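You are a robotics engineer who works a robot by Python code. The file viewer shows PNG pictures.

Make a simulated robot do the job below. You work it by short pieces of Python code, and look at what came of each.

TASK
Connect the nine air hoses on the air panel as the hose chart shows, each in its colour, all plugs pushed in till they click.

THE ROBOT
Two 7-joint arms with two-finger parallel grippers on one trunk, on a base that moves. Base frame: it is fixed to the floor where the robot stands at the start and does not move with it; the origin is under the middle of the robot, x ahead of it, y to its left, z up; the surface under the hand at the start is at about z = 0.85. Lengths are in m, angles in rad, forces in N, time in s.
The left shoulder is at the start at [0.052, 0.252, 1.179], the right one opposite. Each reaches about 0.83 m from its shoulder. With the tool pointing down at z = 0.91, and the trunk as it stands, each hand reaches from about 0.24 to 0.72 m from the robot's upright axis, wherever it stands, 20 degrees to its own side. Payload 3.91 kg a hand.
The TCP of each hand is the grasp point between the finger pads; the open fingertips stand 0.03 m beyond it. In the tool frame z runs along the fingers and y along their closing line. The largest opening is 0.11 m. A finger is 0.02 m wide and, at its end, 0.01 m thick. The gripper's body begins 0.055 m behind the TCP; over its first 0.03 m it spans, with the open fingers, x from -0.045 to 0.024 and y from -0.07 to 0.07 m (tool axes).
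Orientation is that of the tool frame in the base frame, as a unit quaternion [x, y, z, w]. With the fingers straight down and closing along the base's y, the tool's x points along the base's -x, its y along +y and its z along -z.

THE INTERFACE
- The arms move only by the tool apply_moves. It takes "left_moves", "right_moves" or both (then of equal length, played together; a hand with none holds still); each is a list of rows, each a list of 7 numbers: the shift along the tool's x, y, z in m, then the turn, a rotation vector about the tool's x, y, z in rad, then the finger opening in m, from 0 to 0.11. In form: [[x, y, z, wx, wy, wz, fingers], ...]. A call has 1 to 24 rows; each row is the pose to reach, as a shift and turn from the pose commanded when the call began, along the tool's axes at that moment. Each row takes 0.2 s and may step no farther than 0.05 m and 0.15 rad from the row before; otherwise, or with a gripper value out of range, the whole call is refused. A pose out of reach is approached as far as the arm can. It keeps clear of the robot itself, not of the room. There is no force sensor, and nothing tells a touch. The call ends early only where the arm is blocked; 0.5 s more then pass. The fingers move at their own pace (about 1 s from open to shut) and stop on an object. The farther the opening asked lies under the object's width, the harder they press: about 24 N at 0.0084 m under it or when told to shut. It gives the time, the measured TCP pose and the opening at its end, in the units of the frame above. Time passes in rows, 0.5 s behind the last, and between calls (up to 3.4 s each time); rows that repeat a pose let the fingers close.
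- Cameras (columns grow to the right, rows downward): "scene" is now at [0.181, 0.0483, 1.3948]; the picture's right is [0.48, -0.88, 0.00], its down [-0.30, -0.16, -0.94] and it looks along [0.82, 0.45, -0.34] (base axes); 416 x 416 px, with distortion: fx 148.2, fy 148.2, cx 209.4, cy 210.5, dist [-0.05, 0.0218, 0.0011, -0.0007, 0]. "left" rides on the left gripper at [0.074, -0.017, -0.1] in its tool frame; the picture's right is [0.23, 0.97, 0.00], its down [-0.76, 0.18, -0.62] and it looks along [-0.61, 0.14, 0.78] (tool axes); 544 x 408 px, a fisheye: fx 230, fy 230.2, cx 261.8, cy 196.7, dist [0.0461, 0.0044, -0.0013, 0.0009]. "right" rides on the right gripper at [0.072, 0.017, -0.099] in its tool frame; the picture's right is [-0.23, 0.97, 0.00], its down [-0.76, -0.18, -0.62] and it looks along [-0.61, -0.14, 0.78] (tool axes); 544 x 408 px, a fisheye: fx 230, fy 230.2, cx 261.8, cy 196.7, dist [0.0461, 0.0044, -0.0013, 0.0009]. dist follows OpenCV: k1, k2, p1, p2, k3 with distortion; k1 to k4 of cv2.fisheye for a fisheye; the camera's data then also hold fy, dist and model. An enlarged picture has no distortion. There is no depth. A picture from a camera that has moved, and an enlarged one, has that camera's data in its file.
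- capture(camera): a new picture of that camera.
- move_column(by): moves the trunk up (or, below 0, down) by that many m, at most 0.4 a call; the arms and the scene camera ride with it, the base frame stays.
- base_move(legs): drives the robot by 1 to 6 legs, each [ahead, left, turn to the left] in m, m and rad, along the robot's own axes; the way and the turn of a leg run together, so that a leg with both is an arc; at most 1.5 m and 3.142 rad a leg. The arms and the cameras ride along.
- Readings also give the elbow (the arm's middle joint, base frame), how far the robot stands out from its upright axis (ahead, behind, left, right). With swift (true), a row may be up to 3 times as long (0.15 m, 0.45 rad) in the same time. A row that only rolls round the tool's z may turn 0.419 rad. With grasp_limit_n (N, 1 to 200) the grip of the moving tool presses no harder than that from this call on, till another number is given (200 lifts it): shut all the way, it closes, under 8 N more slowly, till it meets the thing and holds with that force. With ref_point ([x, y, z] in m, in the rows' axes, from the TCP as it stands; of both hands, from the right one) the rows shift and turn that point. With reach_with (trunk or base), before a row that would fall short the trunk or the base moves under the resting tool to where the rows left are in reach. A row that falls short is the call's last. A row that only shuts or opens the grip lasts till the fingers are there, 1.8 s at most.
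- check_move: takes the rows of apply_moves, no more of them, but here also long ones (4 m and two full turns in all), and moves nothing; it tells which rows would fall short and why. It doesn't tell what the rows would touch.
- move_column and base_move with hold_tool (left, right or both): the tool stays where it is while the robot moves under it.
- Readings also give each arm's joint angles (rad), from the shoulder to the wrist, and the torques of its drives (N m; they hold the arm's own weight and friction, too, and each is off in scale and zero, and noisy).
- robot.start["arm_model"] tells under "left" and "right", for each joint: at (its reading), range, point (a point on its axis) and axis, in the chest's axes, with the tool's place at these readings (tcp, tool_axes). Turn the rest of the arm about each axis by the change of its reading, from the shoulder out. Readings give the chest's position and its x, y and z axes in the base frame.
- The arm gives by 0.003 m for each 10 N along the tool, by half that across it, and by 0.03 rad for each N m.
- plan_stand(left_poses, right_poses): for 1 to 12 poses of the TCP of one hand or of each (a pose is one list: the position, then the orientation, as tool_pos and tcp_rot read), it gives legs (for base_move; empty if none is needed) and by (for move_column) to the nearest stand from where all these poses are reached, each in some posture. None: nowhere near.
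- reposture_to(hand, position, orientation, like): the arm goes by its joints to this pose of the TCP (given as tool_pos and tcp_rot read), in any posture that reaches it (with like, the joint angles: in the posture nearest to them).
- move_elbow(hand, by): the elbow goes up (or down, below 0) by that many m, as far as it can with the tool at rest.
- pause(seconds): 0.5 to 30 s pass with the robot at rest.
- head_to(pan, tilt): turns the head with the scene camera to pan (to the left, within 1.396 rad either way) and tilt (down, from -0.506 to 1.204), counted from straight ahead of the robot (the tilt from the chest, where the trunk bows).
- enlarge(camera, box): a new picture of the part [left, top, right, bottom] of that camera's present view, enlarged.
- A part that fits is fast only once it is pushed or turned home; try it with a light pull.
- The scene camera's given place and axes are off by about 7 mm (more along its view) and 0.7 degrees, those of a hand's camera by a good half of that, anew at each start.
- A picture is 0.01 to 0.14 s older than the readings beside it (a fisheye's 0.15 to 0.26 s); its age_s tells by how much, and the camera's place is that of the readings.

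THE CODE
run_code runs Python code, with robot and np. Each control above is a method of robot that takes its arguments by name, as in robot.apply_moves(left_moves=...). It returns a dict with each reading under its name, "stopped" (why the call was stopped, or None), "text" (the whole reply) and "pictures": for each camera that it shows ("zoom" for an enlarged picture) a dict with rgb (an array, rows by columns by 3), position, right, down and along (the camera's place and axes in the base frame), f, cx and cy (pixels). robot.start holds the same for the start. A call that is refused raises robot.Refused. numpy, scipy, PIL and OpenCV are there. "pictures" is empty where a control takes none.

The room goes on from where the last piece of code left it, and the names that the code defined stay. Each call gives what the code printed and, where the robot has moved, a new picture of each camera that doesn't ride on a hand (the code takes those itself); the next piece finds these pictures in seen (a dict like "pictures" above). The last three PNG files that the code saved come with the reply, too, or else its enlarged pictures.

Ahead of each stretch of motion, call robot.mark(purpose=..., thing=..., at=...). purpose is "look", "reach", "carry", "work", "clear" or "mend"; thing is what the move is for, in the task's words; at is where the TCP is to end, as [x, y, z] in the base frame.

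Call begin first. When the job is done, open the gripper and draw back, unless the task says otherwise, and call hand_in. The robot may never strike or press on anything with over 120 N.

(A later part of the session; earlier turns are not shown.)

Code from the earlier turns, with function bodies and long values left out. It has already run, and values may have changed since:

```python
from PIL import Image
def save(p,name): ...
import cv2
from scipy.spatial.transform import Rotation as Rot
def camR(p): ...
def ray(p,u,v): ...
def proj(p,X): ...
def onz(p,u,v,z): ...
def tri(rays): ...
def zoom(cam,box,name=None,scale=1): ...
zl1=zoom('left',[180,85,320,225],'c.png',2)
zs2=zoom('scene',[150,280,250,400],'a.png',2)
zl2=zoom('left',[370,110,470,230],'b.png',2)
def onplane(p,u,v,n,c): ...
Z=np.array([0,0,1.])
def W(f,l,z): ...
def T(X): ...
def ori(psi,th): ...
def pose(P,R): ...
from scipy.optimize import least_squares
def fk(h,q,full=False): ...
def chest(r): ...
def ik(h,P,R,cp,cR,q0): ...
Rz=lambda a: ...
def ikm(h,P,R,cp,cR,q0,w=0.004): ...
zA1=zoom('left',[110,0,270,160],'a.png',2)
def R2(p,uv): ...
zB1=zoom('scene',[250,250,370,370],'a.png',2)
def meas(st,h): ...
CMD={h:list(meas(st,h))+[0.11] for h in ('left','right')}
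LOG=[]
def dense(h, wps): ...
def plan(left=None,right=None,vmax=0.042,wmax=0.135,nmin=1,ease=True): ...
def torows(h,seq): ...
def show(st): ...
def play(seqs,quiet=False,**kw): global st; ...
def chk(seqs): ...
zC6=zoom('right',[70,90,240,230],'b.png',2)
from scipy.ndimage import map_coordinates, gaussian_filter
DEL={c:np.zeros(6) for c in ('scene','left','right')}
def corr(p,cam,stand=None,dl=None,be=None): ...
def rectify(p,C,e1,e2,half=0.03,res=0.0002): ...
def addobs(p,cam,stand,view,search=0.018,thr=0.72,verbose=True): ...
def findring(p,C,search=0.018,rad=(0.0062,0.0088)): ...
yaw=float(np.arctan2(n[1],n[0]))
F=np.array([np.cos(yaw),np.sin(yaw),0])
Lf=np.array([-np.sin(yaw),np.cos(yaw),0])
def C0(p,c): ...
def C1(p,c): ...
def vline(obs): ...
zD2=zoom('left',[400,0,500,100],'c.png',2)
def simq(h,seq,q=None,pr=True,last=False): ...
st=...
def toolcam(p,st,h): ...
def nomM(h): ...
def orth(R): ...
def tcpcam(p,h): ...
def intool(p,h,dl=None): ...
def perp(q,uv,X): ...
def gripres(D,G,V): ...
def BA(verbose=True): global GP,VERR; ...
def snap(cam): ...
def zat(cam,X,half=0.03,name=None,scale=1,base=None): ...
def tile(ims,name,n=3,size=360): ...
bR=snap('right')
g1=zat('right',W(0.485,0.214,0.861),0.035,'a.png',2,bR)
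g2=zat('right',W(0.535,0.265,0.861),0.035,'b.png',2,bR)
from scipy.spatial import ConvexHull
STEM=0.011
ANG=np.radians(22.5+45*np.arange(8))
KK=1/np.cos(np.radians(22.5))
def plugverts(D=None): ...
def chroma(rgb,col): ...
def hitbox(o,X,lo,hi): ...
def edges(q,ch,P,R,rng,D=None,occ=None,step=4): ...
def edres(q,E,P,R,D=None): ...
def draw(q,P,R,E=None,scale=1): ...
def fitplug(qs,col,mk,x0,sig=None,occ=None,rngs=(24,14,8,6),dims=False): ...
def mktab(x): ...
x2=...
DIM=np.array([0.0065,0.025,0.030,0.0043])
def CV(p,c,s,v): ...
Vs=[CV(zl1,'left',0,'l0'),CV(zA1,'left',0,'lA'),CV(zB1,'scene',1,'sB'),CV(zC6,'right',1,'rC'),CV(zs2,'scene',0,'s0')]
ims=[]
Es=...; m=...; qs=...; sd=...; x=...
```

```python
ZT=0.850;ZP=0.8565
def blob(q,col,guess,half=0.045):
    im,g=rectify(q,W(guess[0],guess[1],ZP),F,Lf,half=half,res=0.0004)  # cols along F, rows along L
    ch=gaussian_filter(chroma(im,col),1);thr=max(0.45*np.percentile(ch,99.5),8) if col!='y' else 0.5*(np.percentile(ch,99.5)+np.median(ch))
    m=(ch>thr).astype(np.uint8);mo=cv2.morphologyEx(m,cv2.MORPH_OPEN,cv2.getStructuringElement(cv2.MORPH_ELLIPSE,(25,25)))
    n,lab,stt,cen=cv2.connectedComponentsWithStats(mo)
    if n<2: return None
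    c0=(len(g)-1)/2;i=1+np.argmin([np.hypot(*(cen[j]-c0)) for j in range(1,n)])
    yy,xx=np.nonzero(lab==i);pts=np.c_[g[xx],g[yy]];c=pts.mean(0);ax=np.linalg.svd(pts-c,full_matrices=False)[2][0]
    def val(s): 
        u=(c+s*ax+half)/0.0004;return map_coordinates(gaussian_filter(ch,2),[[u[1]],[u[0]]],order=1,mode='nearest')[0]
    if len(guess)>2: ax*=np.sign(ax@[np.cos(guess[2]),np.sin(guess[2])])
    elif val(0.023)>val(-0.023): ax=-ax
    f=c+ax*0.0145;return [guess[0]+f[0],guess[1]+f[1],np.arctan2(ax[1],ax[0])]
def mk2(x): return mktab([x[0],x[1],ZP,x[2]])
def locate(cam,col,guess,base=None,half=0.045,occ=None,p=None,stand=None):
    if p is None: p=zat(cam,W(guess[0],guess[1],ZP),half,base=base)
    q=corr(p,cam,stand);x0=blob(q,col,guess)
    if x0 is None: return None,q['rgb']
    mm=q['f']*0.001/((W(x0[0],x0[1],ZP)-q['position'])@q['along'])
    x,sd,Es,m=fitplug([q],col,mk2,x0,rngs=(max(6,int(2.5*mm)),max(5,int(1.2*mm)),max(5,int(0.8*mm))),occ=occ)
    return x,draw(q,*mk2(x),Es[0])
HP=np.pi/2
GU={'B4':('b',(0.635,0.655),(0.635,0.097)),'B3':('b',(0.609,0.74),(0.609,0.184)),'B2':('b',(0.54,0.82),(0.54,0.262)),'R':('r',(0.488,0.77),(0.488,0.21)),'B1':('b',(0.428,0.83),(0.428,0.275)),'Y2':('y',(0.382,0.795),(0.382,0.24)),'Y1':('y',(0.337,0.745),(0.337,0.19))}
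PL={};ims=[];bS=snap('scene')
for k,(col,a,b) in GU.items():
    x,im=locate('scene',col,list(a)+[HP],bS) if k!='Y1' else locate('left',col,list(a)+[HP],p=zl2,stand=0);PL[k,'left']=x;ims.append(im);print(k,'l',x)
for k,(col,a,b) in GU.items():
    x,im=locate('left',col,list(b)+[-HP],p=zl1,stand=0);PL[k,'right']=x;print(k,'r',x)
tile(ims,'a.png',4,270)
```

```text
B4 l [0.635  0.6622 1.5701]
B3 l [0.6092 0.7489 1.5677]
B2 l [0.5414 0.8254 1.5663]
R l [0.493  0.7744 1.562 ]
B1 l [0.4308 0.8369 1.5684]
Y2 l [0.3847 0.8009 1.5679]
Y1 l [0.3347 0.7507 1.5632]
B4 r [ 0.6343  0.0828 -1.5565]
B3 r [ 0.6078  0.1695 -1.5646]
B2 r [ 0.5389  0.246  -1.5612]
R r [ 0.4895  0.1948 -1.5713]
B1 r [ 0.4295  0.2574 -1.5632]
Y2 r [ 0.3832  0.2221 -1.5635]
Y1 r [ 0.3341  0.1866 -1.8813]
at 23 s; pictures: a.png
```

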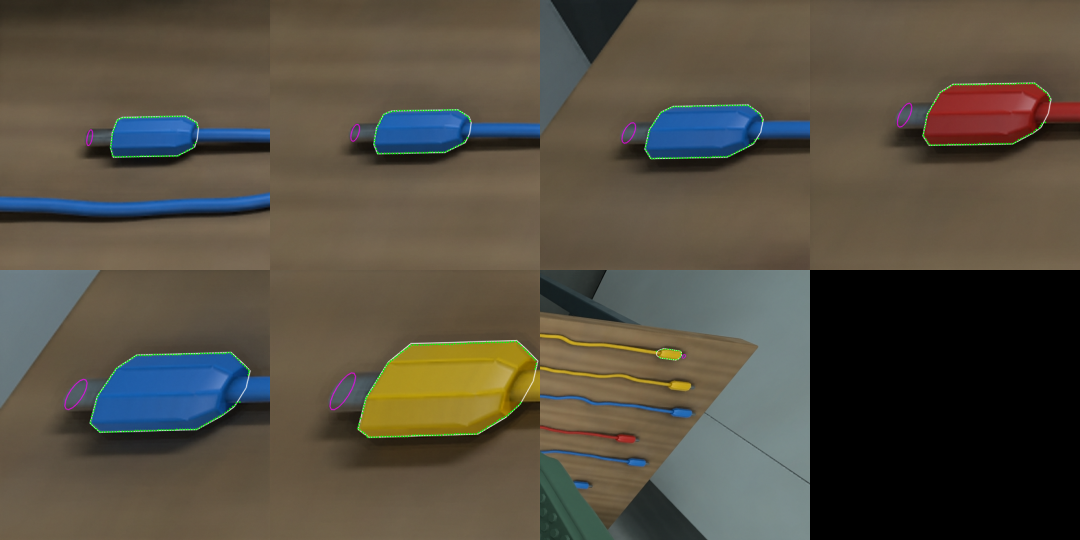

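```python
def graspPose(x,th,back=0.022,clear=0.0012):
    psi=yaw+x[2];R=ori(psi,th);d=np.array([np.cos(psi),np.sin(psi),0])
    corner=W(x[0],x[1],ZT+clear)-d*back
    return corner-R@np.array([0.01,0,0.03]),R
BASE={}
def sync(*hs,pr=True):
    for h in hs or ('left','right'):
        p=snap(h);BASE[h]=p;P,R=tcpcam(p,h)
        if pr: print(h,'cam-tcp',T(P),'vs cmd mm',(T(P-CMD[h][0])*1000).round(1),'mrad',(T(Rot.from_matrix(R@CMD[h][1].T).as_rotvec())*1000).round(1))
        CMD[h][0],CMD[h][1]=P,R
CH_A=W(0.41,0.11,0.85);CH_B=W(0.562,0.11,1.114)
def chartdist(X):
    t=T(X);a=np.array([0.41,0.85]);b=np.array([0.565,1.116]);p=t[[0,2]];s=np.clip((p-a)@(b-a)/((b-a)@(b-a)),0,1)
    return np.hypot(np.linalg.norm(p-a-s*(b-a)),max(0,t[1]-0.11,-0.31-t[1]))
def armclear(E,P,R):
    Wr=P-R[:,2]*0.19
    return dict(elbow=round(chartdist(E),3),fore=round(min(chartdist(E+(Wr-E)*s) for s in np.linspace(0,1,21)),3),hand=round(min(chartdist(Wr+(P-Wr)*s) for s in np.linspace(0,0.7,8)),3))
def simr(seq,h='right',step=2):
    cp,cR=chest(st);q=np.array(st[h+'_joint angles'])
    for i,(P,R_,g) in enumerate(seq):
        q,e=ik(h,P,R_,cp,cR,q);E=cp+cR@fk(h,q,True)[2][3]
        if i%step==0 or i==len(seq)-1: print(T(P).round(3),q.round(2),round(e,4),T(E).round(3),armclear(E,P,R_) if h=='right' else '')
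sync()
TH=np.radians(30)
P,R=graspPose(PL['B4','left'],TH);pre=P+Z*0.045
sq=plan(left=[(W(0.67,0.875,1.03),ori(yaw+0.65,np.radians(42)),0.04),(W(0.615,0.74,0.975),ori(yaw+1.3,np.radians(33)),0.03),(pre,R,0.023)]);r=chk(sq);simr(sq['left'],'left',1)
```

```text
left cam-tcp [0.8224 0.9395 1.0605] vs cmd mm [-2.6 -0.5  0.5] mrad [ 1.1  0.2 -2.8]
right cam-tcp [0.5024 0.2753 1.059 ] vs cmd mm [-0.7  0.9 -1. ] mrad [ 1.5 -0.3 -3.2]
15 rows: every row is in reach
[0.799 0.935 1.058] [ 1.83  0.96 -1.41  1.13 -2.08  0.74 -2.6 ] 0.0 [0.341 0.934 1.164] 
[0.772 0.928 1.054] [ 1.83  1.03 -1.42  1.3  -2.2   0.85 -2.4 ] 0.0 [0.324 0.948 1.164] 
[0.742 0.918 1.049] [ 1.82  1.08 -1.42  1.45 -2.28  0.98 -2.22] 0.0 [0.309 0.958 1.165] 
[0.712 0.906 1.044] [ 1.82  1.12 -1.43  1.59 -2.32  1.13 -2.06] 0.0 [0.3   0.965 1.166] 
[0.686 0.89  1.037] [ 1.82  1.12 -1.43  1.69 -2.34  1.29 -1.91] 0.0 [0.299 0.965 1.166] 
[0.667 0.871 1.029] [ 1.82  1.09 -1.44  1.74 -2.34  1.44 -1.76] 0.0 [0.308 0.959 1.164] 
[0.653 0.849 1.02 ] [ 1.81  1.04 -1.44  1.77 -2.34  1.57 -1.6 ] 0.0 [0.321 0.949 1.16 ] 
[0.639 0.824 1.009] [ 1.79  0.97 -1.44  1.78 -2.32  1.69 -1.43] 0.0 [0.337 0.936 1.154] 
[0.628 0.797 0.999] [ 1.77  0.9  -1.43  1.78 -2.28  1.8  -1.27] 0.0 [0.355 0.919 1.147] 
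[0.62  0.768 0.987] [ 1.75  0.81 -1.42  1.75 -2.25  1.89 -1.12] 0.0 [0.372 0.899 1.138] 
[0.615 0.74  0.975] [ 1.72  0.73 -1.4   1.69 -2.21  1.96 -0.98] 0.0 [0.389 0.876 1.128] 
[0.616 0.711 0.962] [ 1.7   0.64 -1.39  1.63 -2.19  2.   -0.87] 0.0 [0.403 0.852 1.117] 
[0.621 0.682 0.949] [ 1.69  0.55 -1.41  1.54 -2.17  2.   -0.78] 0.0 [0.416 0.825 1.112] 
[0.628 0.656 0.937] [ 1.68  0.46 -1.4   1.43 -2.16  2.   -0.73] 0.0 [0.426 0.797 1.105] 
[0.635 0.634 0.927] [ 1.67  0.38 -1.4   1.34 -2.16  1.99 -0.69] 0.0 [0.433 0.772 1.1  ]
at 23 s; pictures: scene
```

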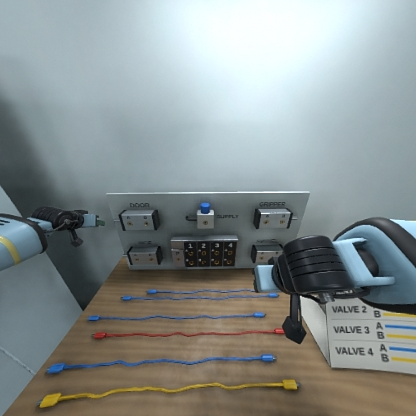

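```python
robot.mark(purpose='reach',thing='blue hose, left plug',at=P.tolist())
play(sq);sync('left')
x,im=locate('left','b',[0.635,0.648,HP],BASE['left'],half=0.04);print(x)
tile([im,BASE['left']['rgb'][:,68:476]],'a.png',2,544)
```

```text
t 27.0 stopped: None
left tcp [0.6386 0.6356 0.9303] err mm [3.6 1.8 3.1] rot mrad [ 4. -1.  8.] w 0.0229 elbow [0.445 0.772 1.155] q [ 1.89  0.38 -1.74  1.32 -1.88  1.81 -0.6 ]
right tcp [0.5022 0.2756 1.0601] err mm [-0.2  0.3  1.1] rot mrad [ 0. -1. -1.] w 0.0448 elbow [ 0.369 -0.029  1.239] q [ 2.18  0.74 -1.66  2.32 -1.93  1.51 -1.55]
left cam-tcp [0.6394 0.6335 0.9297] vs cmd mm [ 4.4 -0.3  2.5] mrad [ 2.5 -1.3  8.1]
[0.6357 0.6614 1.5758]
at 27 s; pictures: scene, a.png
```

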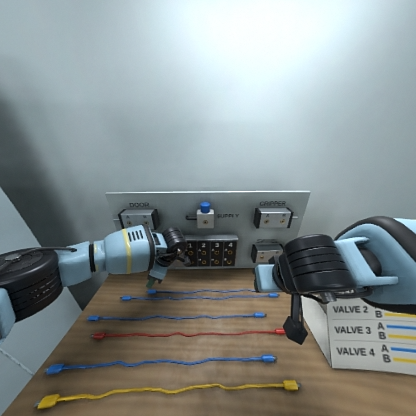

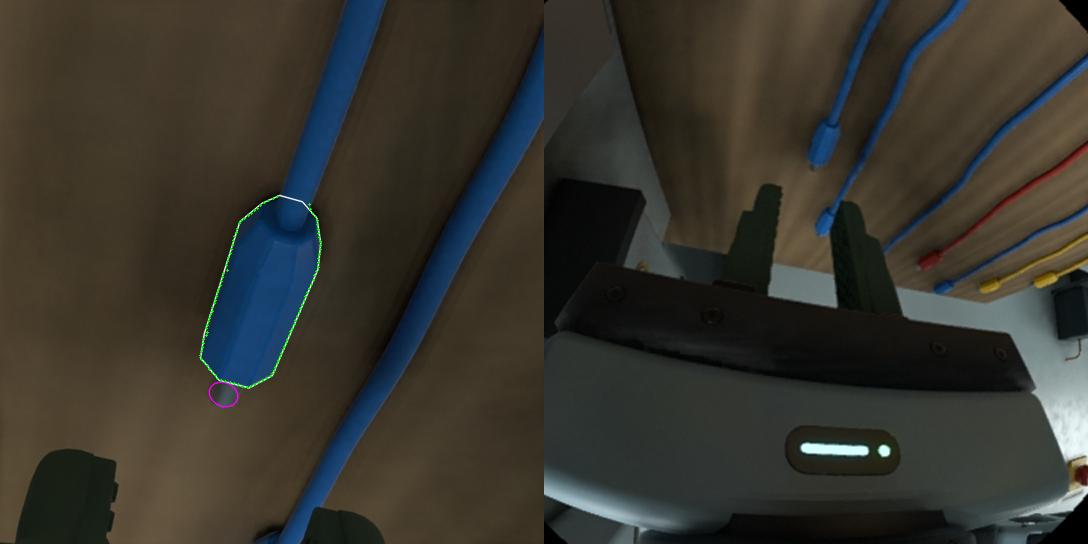

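```python
p=zoom('left',[420,130,544,330],'a.png',2)
Image.fromarray(BASE['left']['rgb'][100:408,400:544][::-1,::-1]).resize((576,1232),Image.LANCZOS).save('b.png')
sync('left')
```

```text
left cam-tcp [0.6394 0.6335 0.9297] vs cmd mm [0. 0. 0.] mrad [0. 0. 0.]
at 27 s; pictures: a.png, b.png
```

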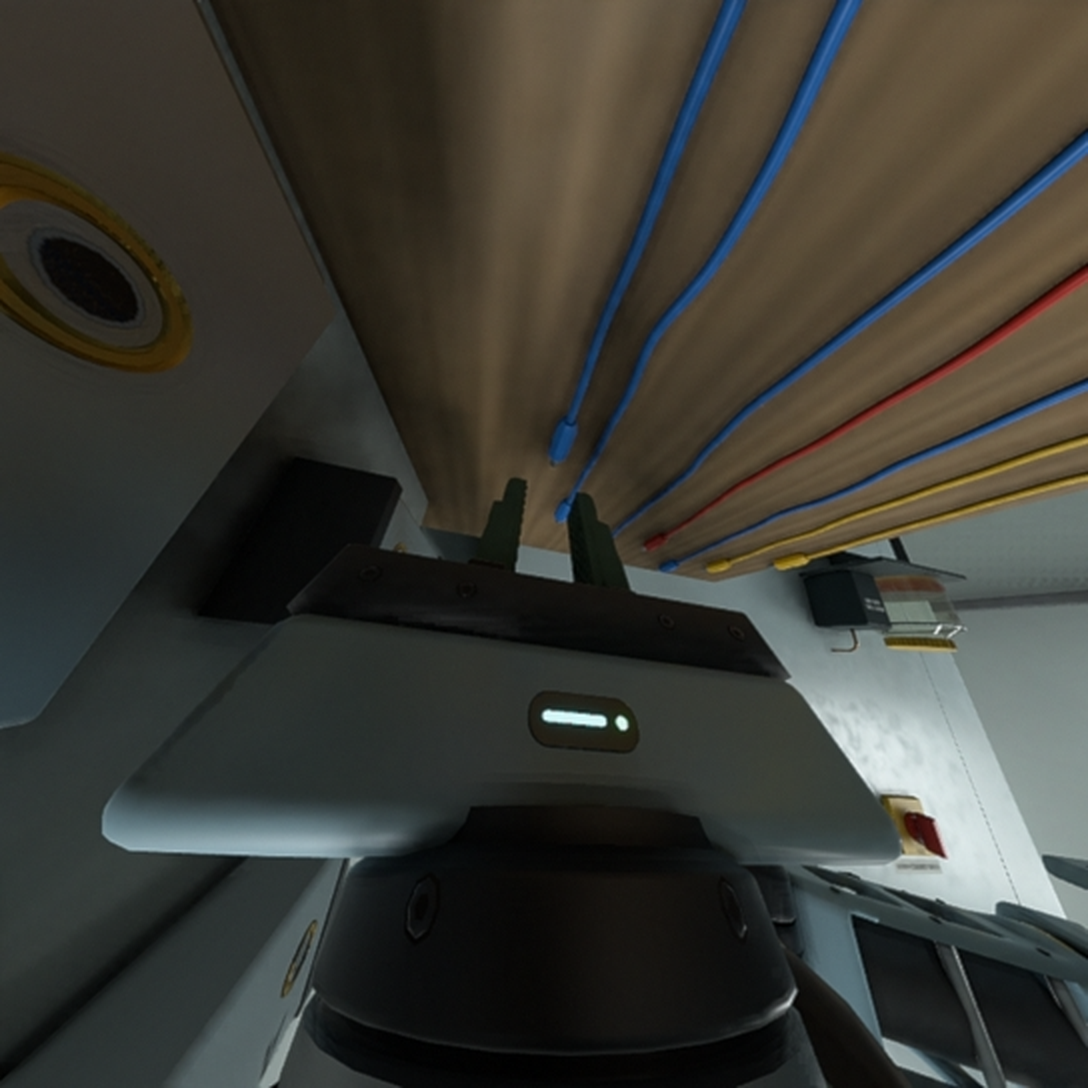

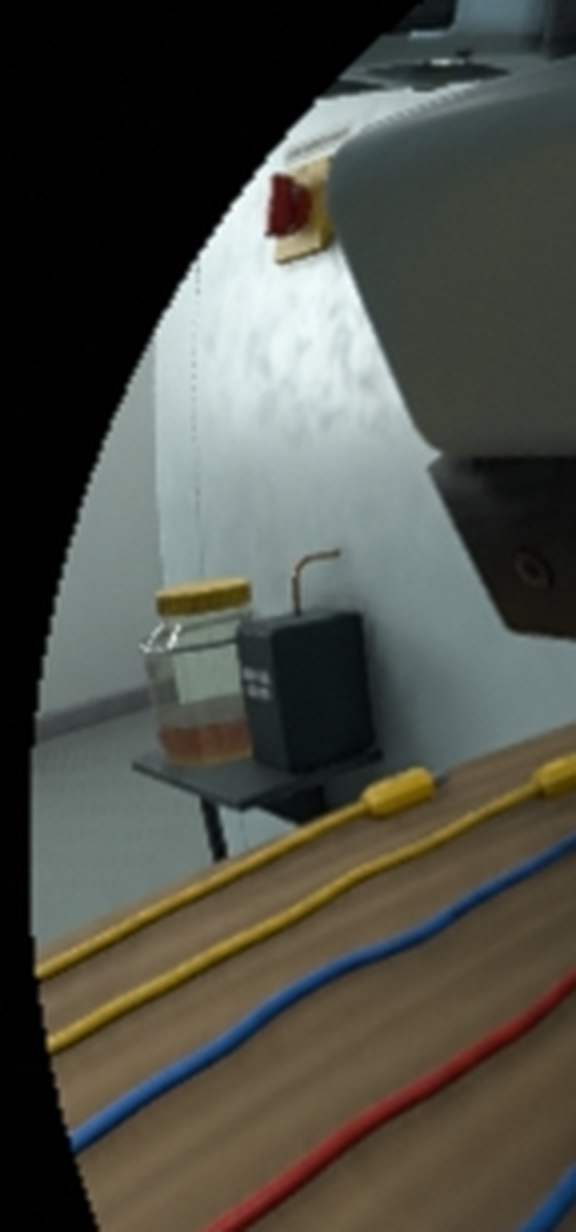

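```python
PL['B4','left']=x
P,R=graspPose(x,TH)
sq=plan(left=[(P+Z*0.018,R,0.023),(P,R,0.023)],vmax=0.02)
play(sq);sync('left')
print('target',T(P))
p=zoom('left',[215,130,325,240],'a.png',2)
```

```text
t 28.0 stopped: None
left tcp [0.635  0.6329 0.8805] err mm [-0.8 -0.2 -1.7] rot mrad [ 1.  3. -3.] w 0.0228 elbow [0.442 0.766 1.13 ] q [ 1.81  0.36 -1.76  1.29 -1.92  1.74 -0.58]
right tcp [0.502  0.2755 1.0602] err mm [-0.5  0.2  1.2] rot mrad [ 0. -1. -1.] w 0.0448 elbow [ 0.369 -0.029  1.239] q [ 2.18  0.74 -1.66  2.32 -1.93  1.51 -1.55]
left cam-tcp [0.6334 0.6333 0.8805] vs cmd mm [-2.4  0.2 -1.6] mrad [-1.   2.8 -3.7]
target [0.6359 0.6331 0.8822]
at 28 s; pictures: scene, a.png
```

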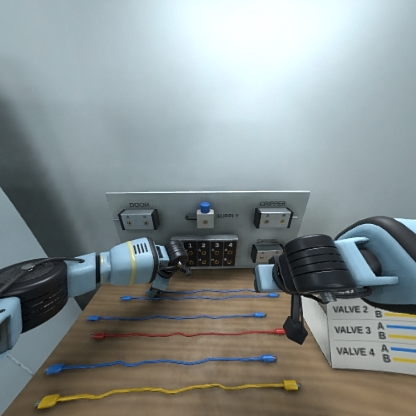

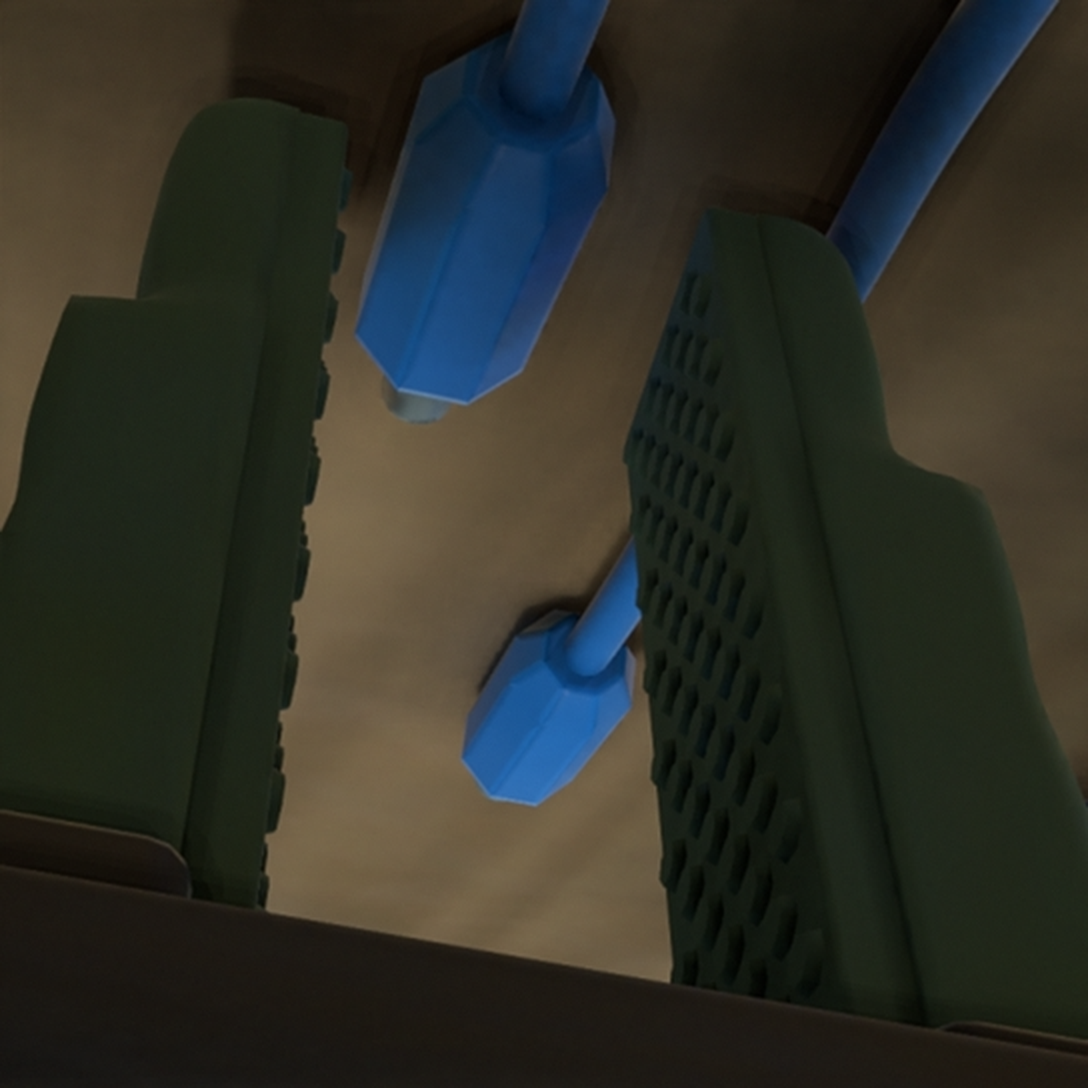

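```python
_P,_R=CMD['left'][:2]
TRUE={'left':[_P-W(-0.0015,0.0001,0.0011),Rot.from_rotvec(-W(2.6e-3,1.7e-3,1.6e-3)).as_matrix()@_R],'right':[W(0.5031,0.2744,1.06),Rot.from_rotvec(-W(1.5e-3,-0.3e-3,-3.2e-3)).as_matrix()@CMD['right'][1]]}
def play(seqs,quiet=False,**kw):
    global st
    n=len(next(iter(seqs.values())))
    for i in range(0,n,24):
        a={h+'_moves':torows(h,seqs[h][i:i+24]) for h in seqs}
        st=robot.apply_moves(**a,**kw);LOG.append(st['text'])
        for h in seqs:
            CMD[h]=list(seqs[h][min(i+23,n-1)]);row=np.array(a[h+'_moves'][-1]);P0,R0=TRUE[h]
            TRUE[h]=[P0+R0@row[:3],R0@Rot.from_rotvec(row[3:6]).as_matrix()]
        if st['stopped']:
            print(st['text'])
            for h in seqs: CMD[h][0],CMD[h][1]=meas(st,h);TRUE[h]=list(meas(st,h))
            break
    if not quiet: show(st)
    return st
def show(st):
    print('t',st['time'],'stopped:',st['stopped'])
    for h in ('left','right'):
        P,R=meas(st,h);E=np.array(st[h+'_elbow'])
        print(h,'tcp',T(P),'w',st[h+'_width'],'elbow',T(E).round(3),'q',np.round(st[h+'_joint angles'],2),armclear(E,P,R) if h=='right' else '')
def sync(*hs,pr=True):
    for h in hs or ('left','right'):
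        p=snap(h);BASE[h]=p;P,R=tcpcam(p,h)
        if pr: print(h,'cam-tcp',T(P),'vs aim mm',(T(P-CMD[h][0])*1000).round(1),'mrad',(T(Rot.from_matrix(R@CMD[h][1].T).as_rotvec())*1000).round(1),'| vs true',(T(P-TRUE[h][0])*1000).round(1),(T(Rot.from_matrix(R@TRUE[h][1].T).as_rotvec())*1000).round(1))
        CMD[h][0],CMD[h][1]=P,R
def grip(**ws):
    return play({h:[(CMD[h][0],CMD[h][1],w)] for h,w in ws.items()},quiet=True)
grip(left=0.0);print(st['left_width'],st['time'])
sync('left')
hz=zoom('left',[215,120,325,230],'a.png',2)
PLt=CMD['left'][0]+W(-0.005,0.135,0.012)
Pr,Rr=graspPose([0.634,0.217,-HP],TH)
sq=plan(left=[(CMD['left'][0]+W(0,0.02,0.008),CMD['left'][1],0),(PLt,CMD['left'][1],0)],right=[(W(0.58,0.28,0.99),ori(yaw-0.95,TH),0.03),(Pr+Z*0.045,Rr,0.023)])
r=chk(sq);simr(sq['right']);simr(sq['left'],'left',4)
```

```text
0.0121 28.6
left cam-tcp [0.6335 0.6335 0.8806] vs aim mm [0.1 0.2 0.1] mrad [-0.2 -0.4 -0.2] | vs true [-1.4  0.3  1.2] [2.4 1.3 1.4]
15 rows: every row is in reach
[0.508 0.277 1.055] [ 2.18  0.72 -1.67  2.3  -1.94  1.54 -1.48] 0.0 [ 0.376 -0.021  1.237] {'elbow': np.float64(0.224), 'fore': np.float64(0.205), 'hand': np.float64(0.183)}
[0.522 0.281 1.044] [ 2.15  0.64 -1.69  2.22 -1.95  1.6  -1.33] 0.0 [ 0.392 -0.001  1.233] {'elbow': np.float64(0.209), 'fore': np.float64(0.191), 'hand': np.float64(0.185)}
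[0.54  0.283 1.028] [ 2.12  0.56 -1.71  2.1  -1.96  1.67 -1.15] 0.0 [0.407 0.023 1.225] {'elbow': np.float64(0.192), 'fore': np.float64(0.172), 'hand': np.float64(0.188)}
[0.561 0.282 1.009] [ 2.07  0.48 -1.73  1.95 -1.94  1.73 -0.98] 0.0 [0.421 0.047 1.213] {'elbow': np.float64(0.174), 'fore': np.float64(0.152), 'hand': np.float64(0.191)}
[0.583 0.279 0.987] [ 2.02  0.4  -1.74  1.77 -1.92  1.78 -0.83] 0.0 [0.431 0.07  1.197] {'elbow': np.float64(0.157), 'fore': np.float64(0.132), 'hand': np.float64(0.198)}
[0.604 0.27  0.964] [ 1.97  0.35 -1.75  1.58 -1.9   1.8  -0.72] 0.0 [0.437 0.087 1.18 ] {'elbow': np.float64(0.143), 'fore': np.float64(0.116), 'hand': np.float64(0.202)}
[0.621 0.257 0.943] [ 1.92  0.32 -1.75  1.41 -1.88  1.81 -0.64] 0.0 [0.439 0.098 1.165] {'elbow': np.float64(0.133), 'fore': np.float64(0.103), 'hand': np.float64(0.205)}
[0.634 0.245 0.927] [ 1.89  0.29 -1.74  1.28 -1.87  1.8  -0.6 ] 0.0 [0.441 0.108 1.154] {'elbow': np.float64(0.126), 'fore': np.float64(0.095), 'hand': np.float64(0.209)}
[0.634 0.639 0.883] [ 1.82  0.37 -1.76  1.31 -1.92  1.74 -0.58] 0.0 [0.443 0.772 1.131] 
[0.633 0.672 0.89 ] [ 1.84  0.46 -1.77  1.36 -1.93  1.73 -0.61] 0.0 [0.436 0.799 1.138] 
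[0.632 0.716 0.892] [ 1.85  0.56 -1.78  1.41 -1.94  1.71 -0.66] 0.0 [0.422 0.831 1.143] 
[0.629 0.755 0.893] [ 1.86  0.65 -1.79  1.44 -1.96  1.68 -0.71] 0.0 [0.409 0.856 1.146] 
[0.629 0.768 0.893] [ 1.86  0.68 -1.8   1.45 -1.97  1.67 -0.73] 0.0 [0.404 0.865 1.147]
at 29 s; pictures: scene, a.png
```

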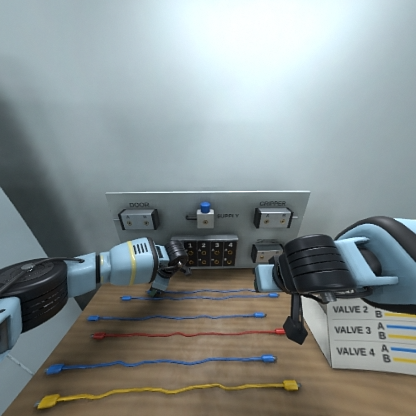

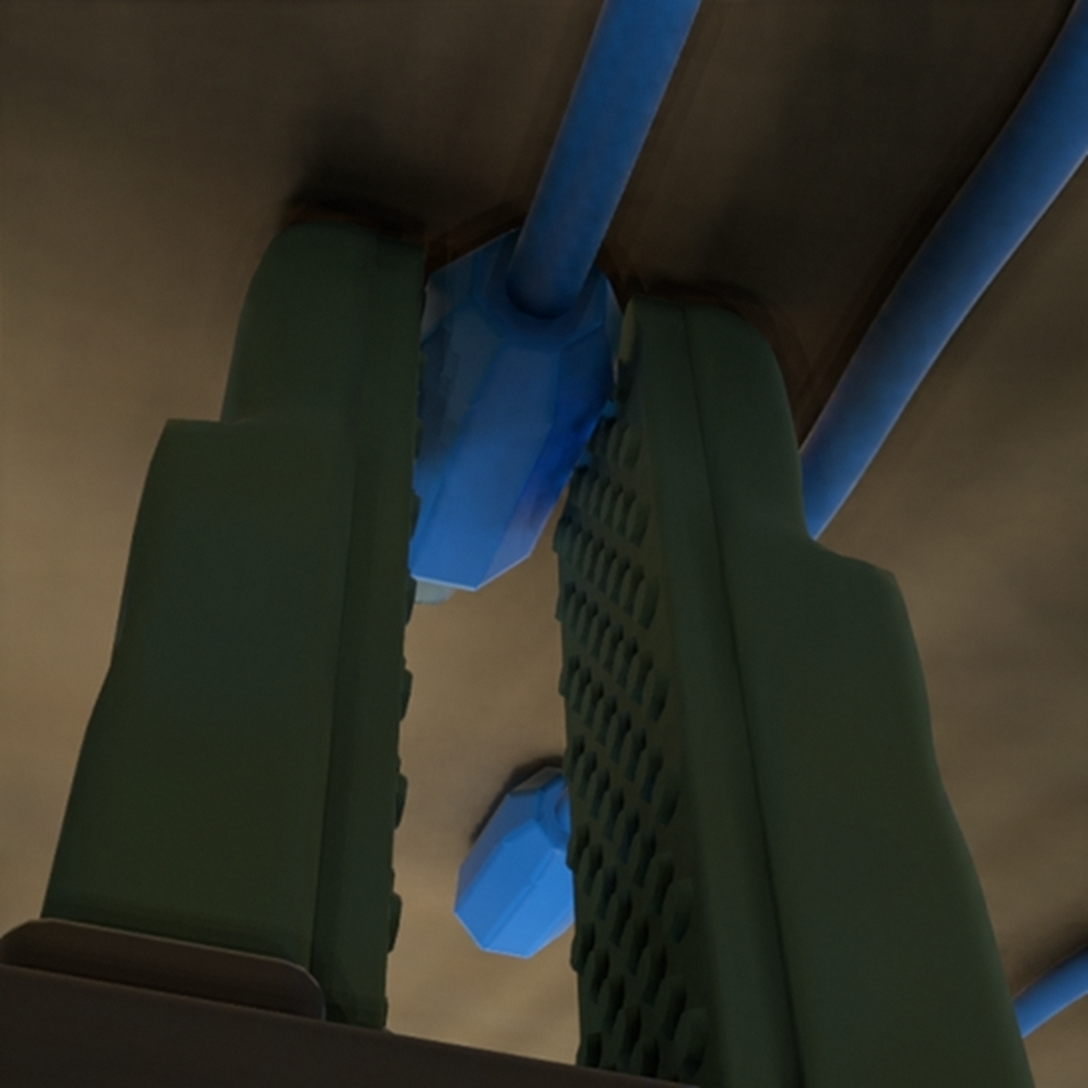

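```python
HOLD={}
def sethold(h,x):
    P,R=CMD[h][:2];Pp,Rp=mk2(x);t=R.T@(Pp-P);t[1]=0;d=R.T@Rp[:,0];d[1]=0;d/=np.linalg.norm(d)
    HOLD[h]=np.array([t[0],t[2],np.arctan2(d[2],-d[0])]);print(h,'hold',HOLD[h])
sethold('left',PL['B4','left'])
PLt=CMD['left'][0]+W(0.001,0.135,0.02)
sq=plan(left=[(CMD['left'][0]+W(0,0.025,0.015),CMD['left'][1],0),(PLt,CMD['left'][1],0)],right=[(W(0.58,0.28,0.99),ori(yaw-0.95,TH),0.03),(Pr+Z*0.045,Rr,0.023)])
robot.mark(purpose='reach',thing='blue hose, right plug',at=Pr.tolist())
play(sq);sync()
x,im=locate('right','b',[0.634,0.225,-HP],BASE['right'],half=0.045);print(x)
tile([im,BASE['right']['rgb'][:,68:476]],'a.png',2,544)
```

```text
left hold [-0.0122  0.0348  0.5224]
t 32.5 stopped: None
left tcp [0.6366 0.7685 0.9011] w 0.0121 elbow [0.403 0.859 1.152] q [ 1.86  0.66 -1.78  1.41 -1.96  1.67 -0.76] 
right tcp [0.6352 0.2444 0.9272] w 0.0229 elbow [0.441 0.109 1.158] q [ 1.9   0.28 -1.77  1.27 -1.86  1.78 -0.6 ] {'elbow': np.float64(0.128), 'fore': np.float64(0.096), 'hand': np.float64(0.209)}
left cam-tcp [0.6359 0.7678 0.9007] vs aim mm [ 1.4 -0.7  0.1] mrad [-0.6  1.3 -0.5] | vs true [-0.2 -0.4  1.5] [1.8 2.6 1. ]
right cam-tcp [0.6329 0.2424 0.9284] vs aim mm [-1.1 -3.   1.3] mrad [-3.1 -1.4  5. ] | vs true [-1.8 -2.3  0.3] [-1.6 -1.7  1.8]
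[ 0.6315  0.216  -1.5833]
at 33 s; pictures: scene, a.png
```

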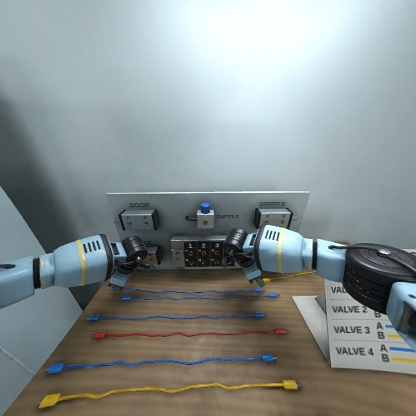

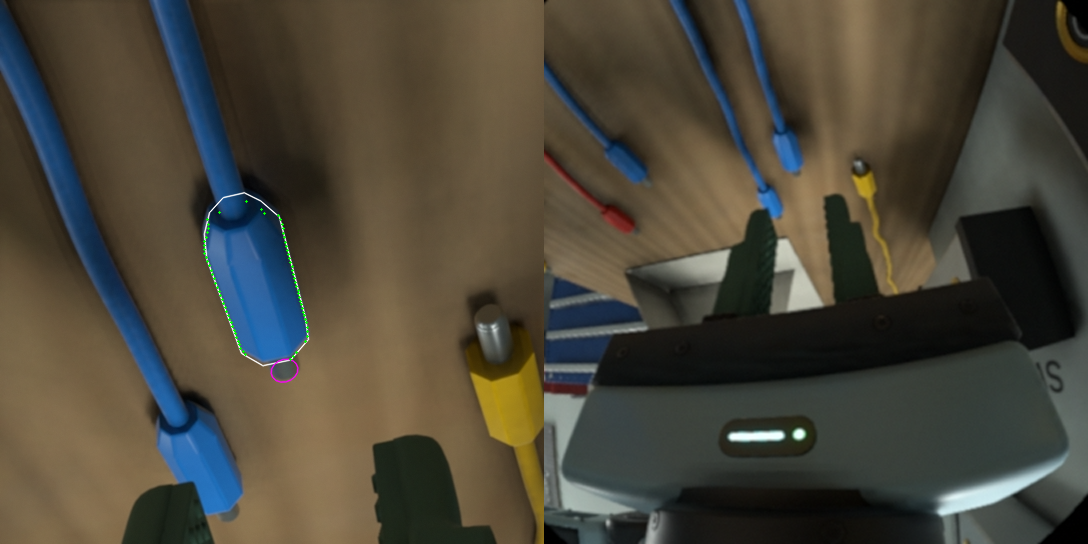

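```python
def topview(cam,f,l,half=0.04,z=ZP,p=None,res=0.0002):
    p=p if p is not None else zat(cam,W(f,l,z),half*1.2)
    im,g=rectify(corr(p,cam),W(f,l,z),-Lf,-F,half=half,res=res);im=np.ascontiguousarray(im.astype(np.uint8));n=len(g)
    for k in np.arange(-half,half+1e-6,0.01):
        j=int(round((k+half)/res));cv2.line(im,(j,0),(j,8),(255,255,255),1);cv2.line(im,(0,j),(8,j),(255,255,255),1)
    cv2.drawMarker(im,(n//2,n//2),(255,255,255),cv2.MARKER_CROSS,12,1);return im
tile([topview('right',0.6315,0.238,0.04,0.853)],'a.png',1,600)
p=zoom('right',[0,150,150,330]);Image.fromarray(p['rgb'][::-1,::-1]).resize((1088,1088),Image.LANCZOS).save('b.png')
p=zoom('right',[130,160,400,270]);Image.fromarray(p['rgb'][::-1,::-1]).resize((1088,1088),Image.LANCZOS).save('c.png')
```

```text
at 33 s; pictures: a.png, b.png, c.png
```

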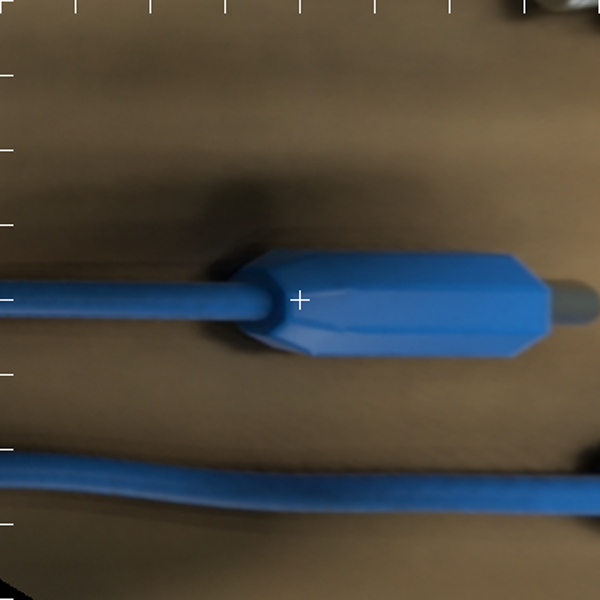

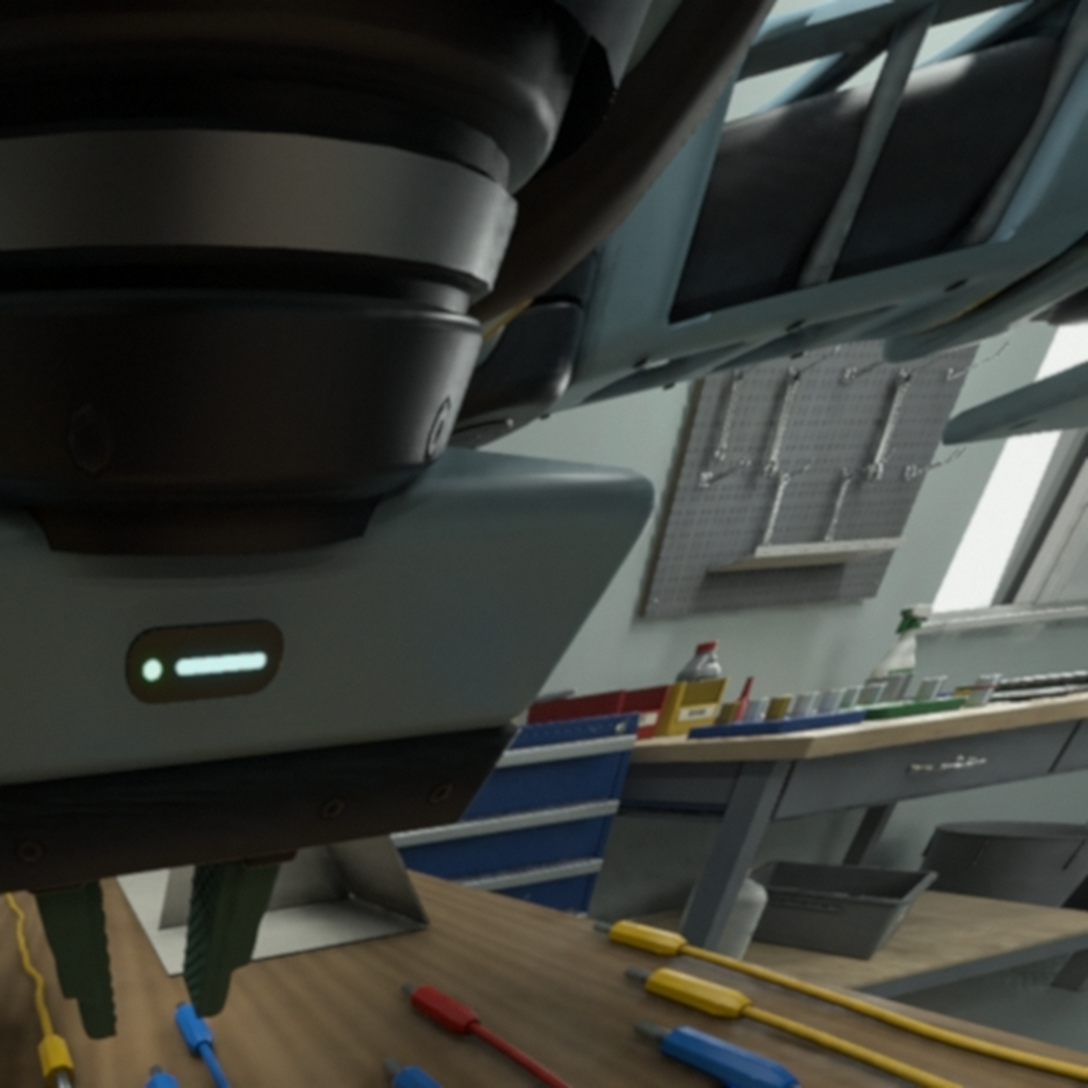

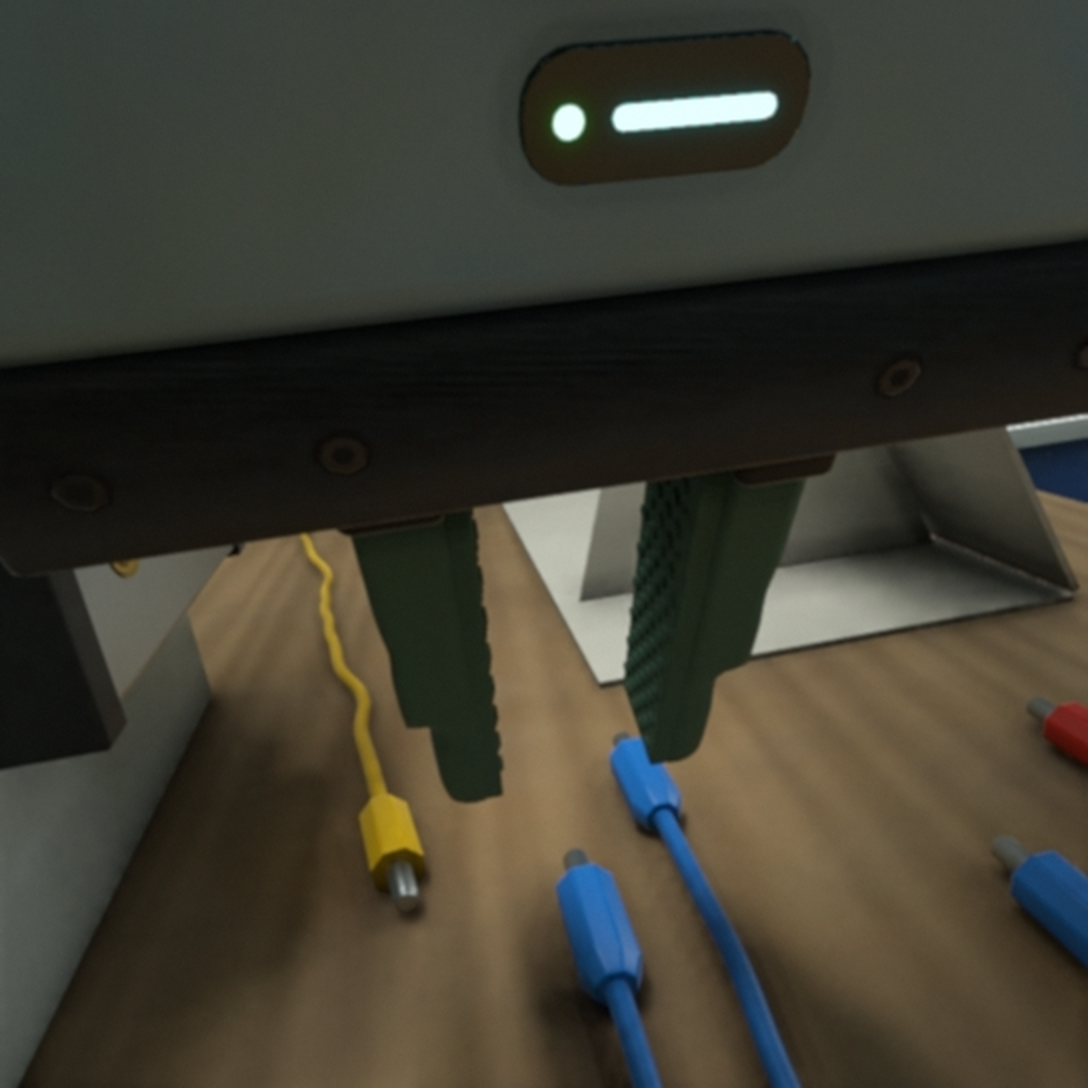

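```python
def level(p,psi,el,fov,n=1000,asp=0.5):
    # re-project a picture to an upright virtual view
    d=np.array([np.cos(psi)*np.cos(el),np.sin(psi)*np.cos(el),np.sin(el)]);r=np.cross(d,Z);r/=np.linalg.norm(r);dn=np.cross(d,r)
    t=np.tan(fov/2);A,B=np.meshgrid(np.linspace(-t,t,n),np.linspace(-t*asp,t*asp,int(n*asp)))
    X=p['position']+d+A.reshape(-1,1)*r+B.reshape(-1,1)*dn;uv=proj(p,X);uv[(X-p['position'])@p['along']<0.05]=-10
    return np.stack([map_coordinates(p['rgb'][:,:,c].astype(float),[uv[:,1],uv[:,0]],order=1) for c in range(3)],-1).reshape(A.shape+(3,)).astype(np.uint8)
for nm,box in (('a.png',[20,235,70,285]),('b.png',[0,225,40,275])):
    p=zoom('right',box);Image.fromarray(p['rgb'][::-1,::-1]).resize((1088,1088),Image.LANCZOS).save(nm);print({k:v for k,v in p.items() if k in('f','cx','cy')})
```

```text
{'f': 885.8, 'cx': 1480.9, 'cy': -91.9}
{'f': 868.5, 'cx': 1704.2, 'cy': -56.9}
at 33 s; pictures: a.png, b.png
```

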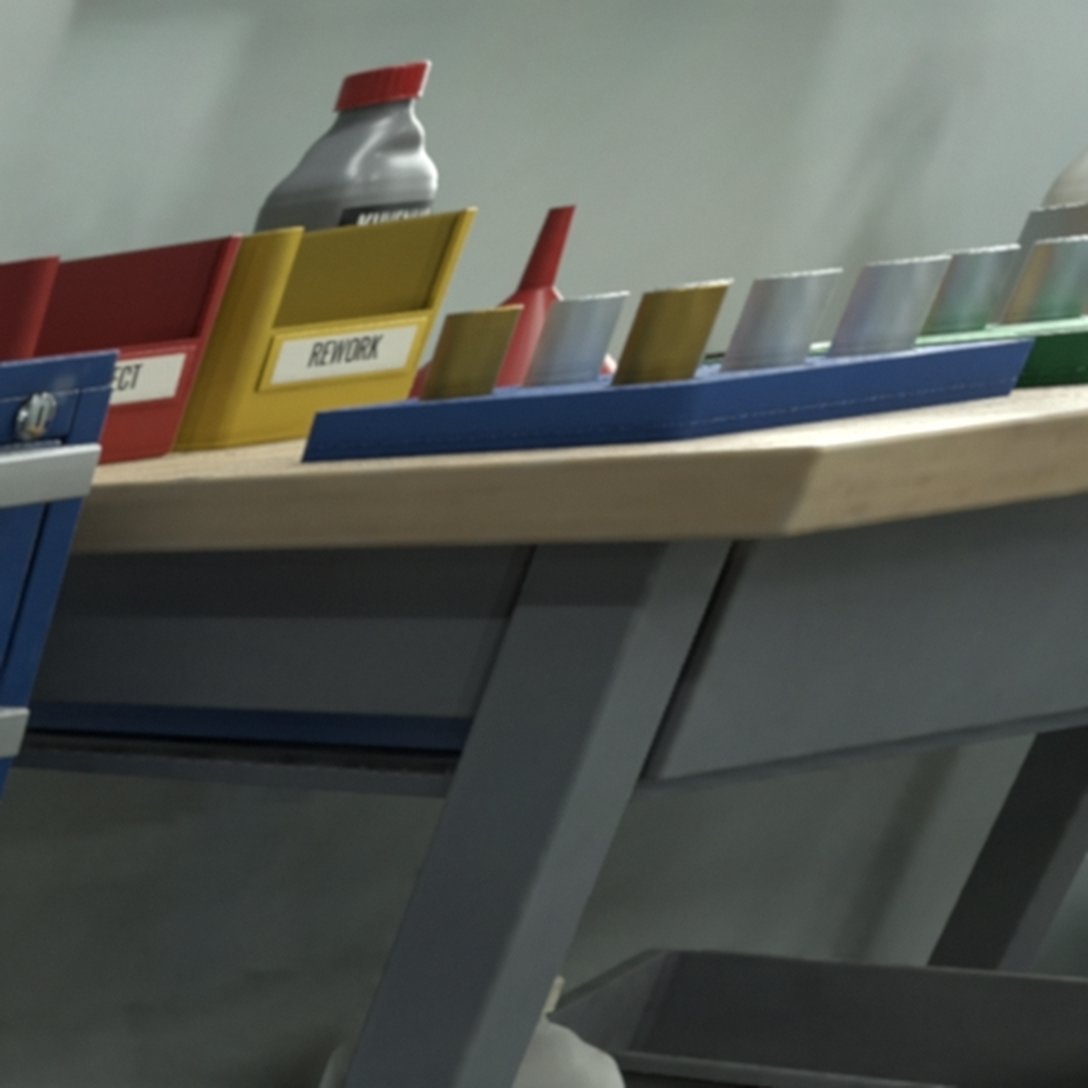

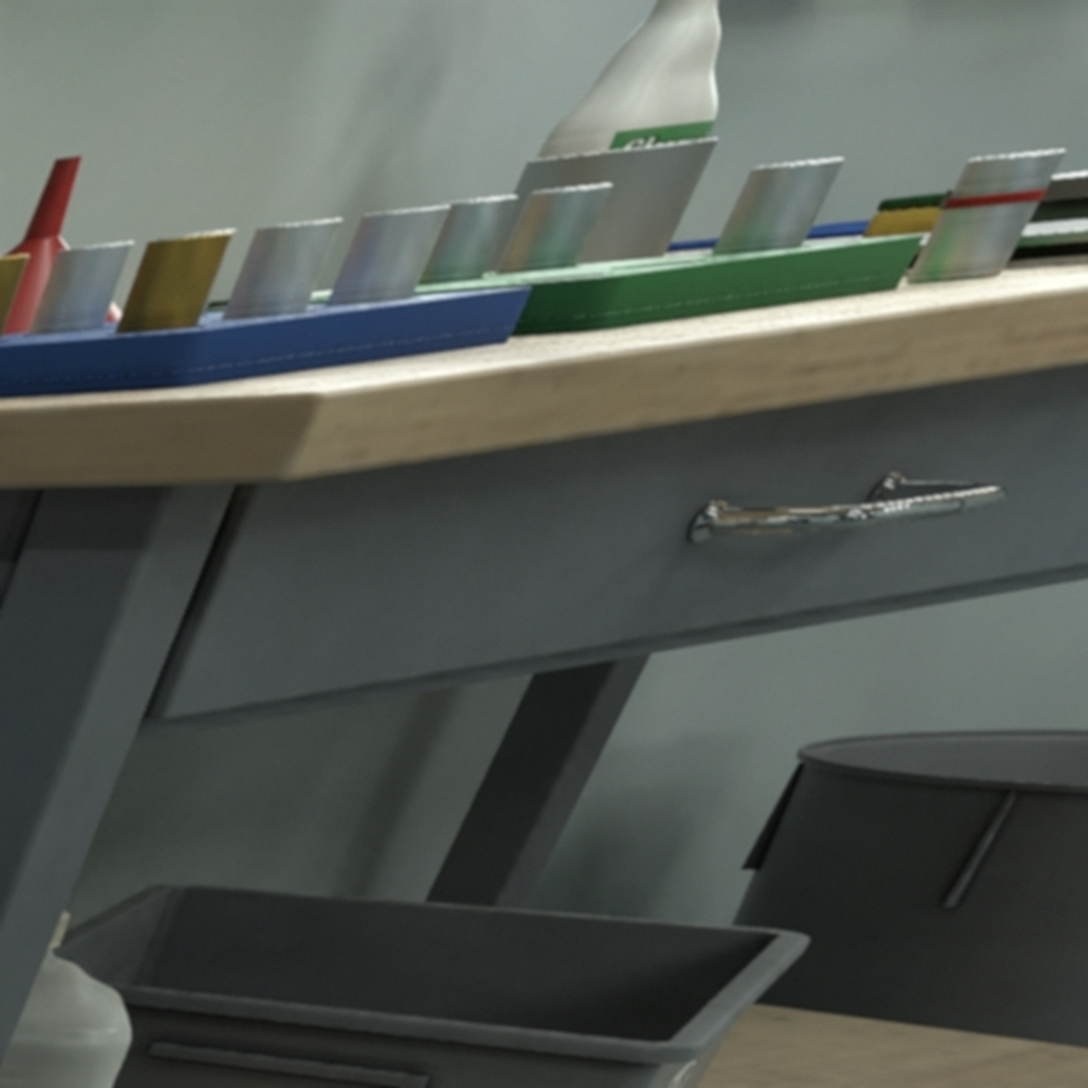

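```python
def blend(h,keep=0.5):
    P,R=tcpcam(BASE[h],h);Pt,Rt=TRUE[h]
    CMD[h][0]=Pt+keep*(P-Pt);CMD[h][1]=Rot.from_rotvec(keep*Rot.from_matrix(R@Rt.T).as_rotvec()).as_matrix()@Rt
PL['B4','right']=x
P,R=graspPose(x,TH,clear=0.001);blend('right')
sq=plan(right=[(P+Z*0.018,R,0.023),(P,R,0.023)],vmax=0.02)
play(sq);sync('right');print('target',T(P))
zoom('right',[215,130,325,240],'a.png',1);
```

```text
t 33.5 stopped: None
left tcp [0.6366 0.7684 0.9011] w 0.0121 elbow [0.403 0.859 1.152] q [ 1.86  0.66 -1.78  1.41 -1.96  1.67 -0.76] 
right tcp [0.6332 0.2446 0.8813] w 0.0229 elbow [0.441 0.118 1.136] q [ 1.82  0.26 -1.8   1.21 -1.89  1.72 -0.59] {'elbow': np.float64(0.118), 'fore': np.float64(0.091), 'hand': np.float64(0.223)}
right cam-tcp [0.6326 0.2428 0.8818] vs aim mm [ 0.7 -1.5 -0.2] mrad [ 6.3 -0.3  1.6] | vs true [-0.1 -2.7 -0.1] [ 5.5 -1.2  2.5]
target [0.6318 0.2443 0.882 ]
at 34 s; pictures: scene, a.png
```

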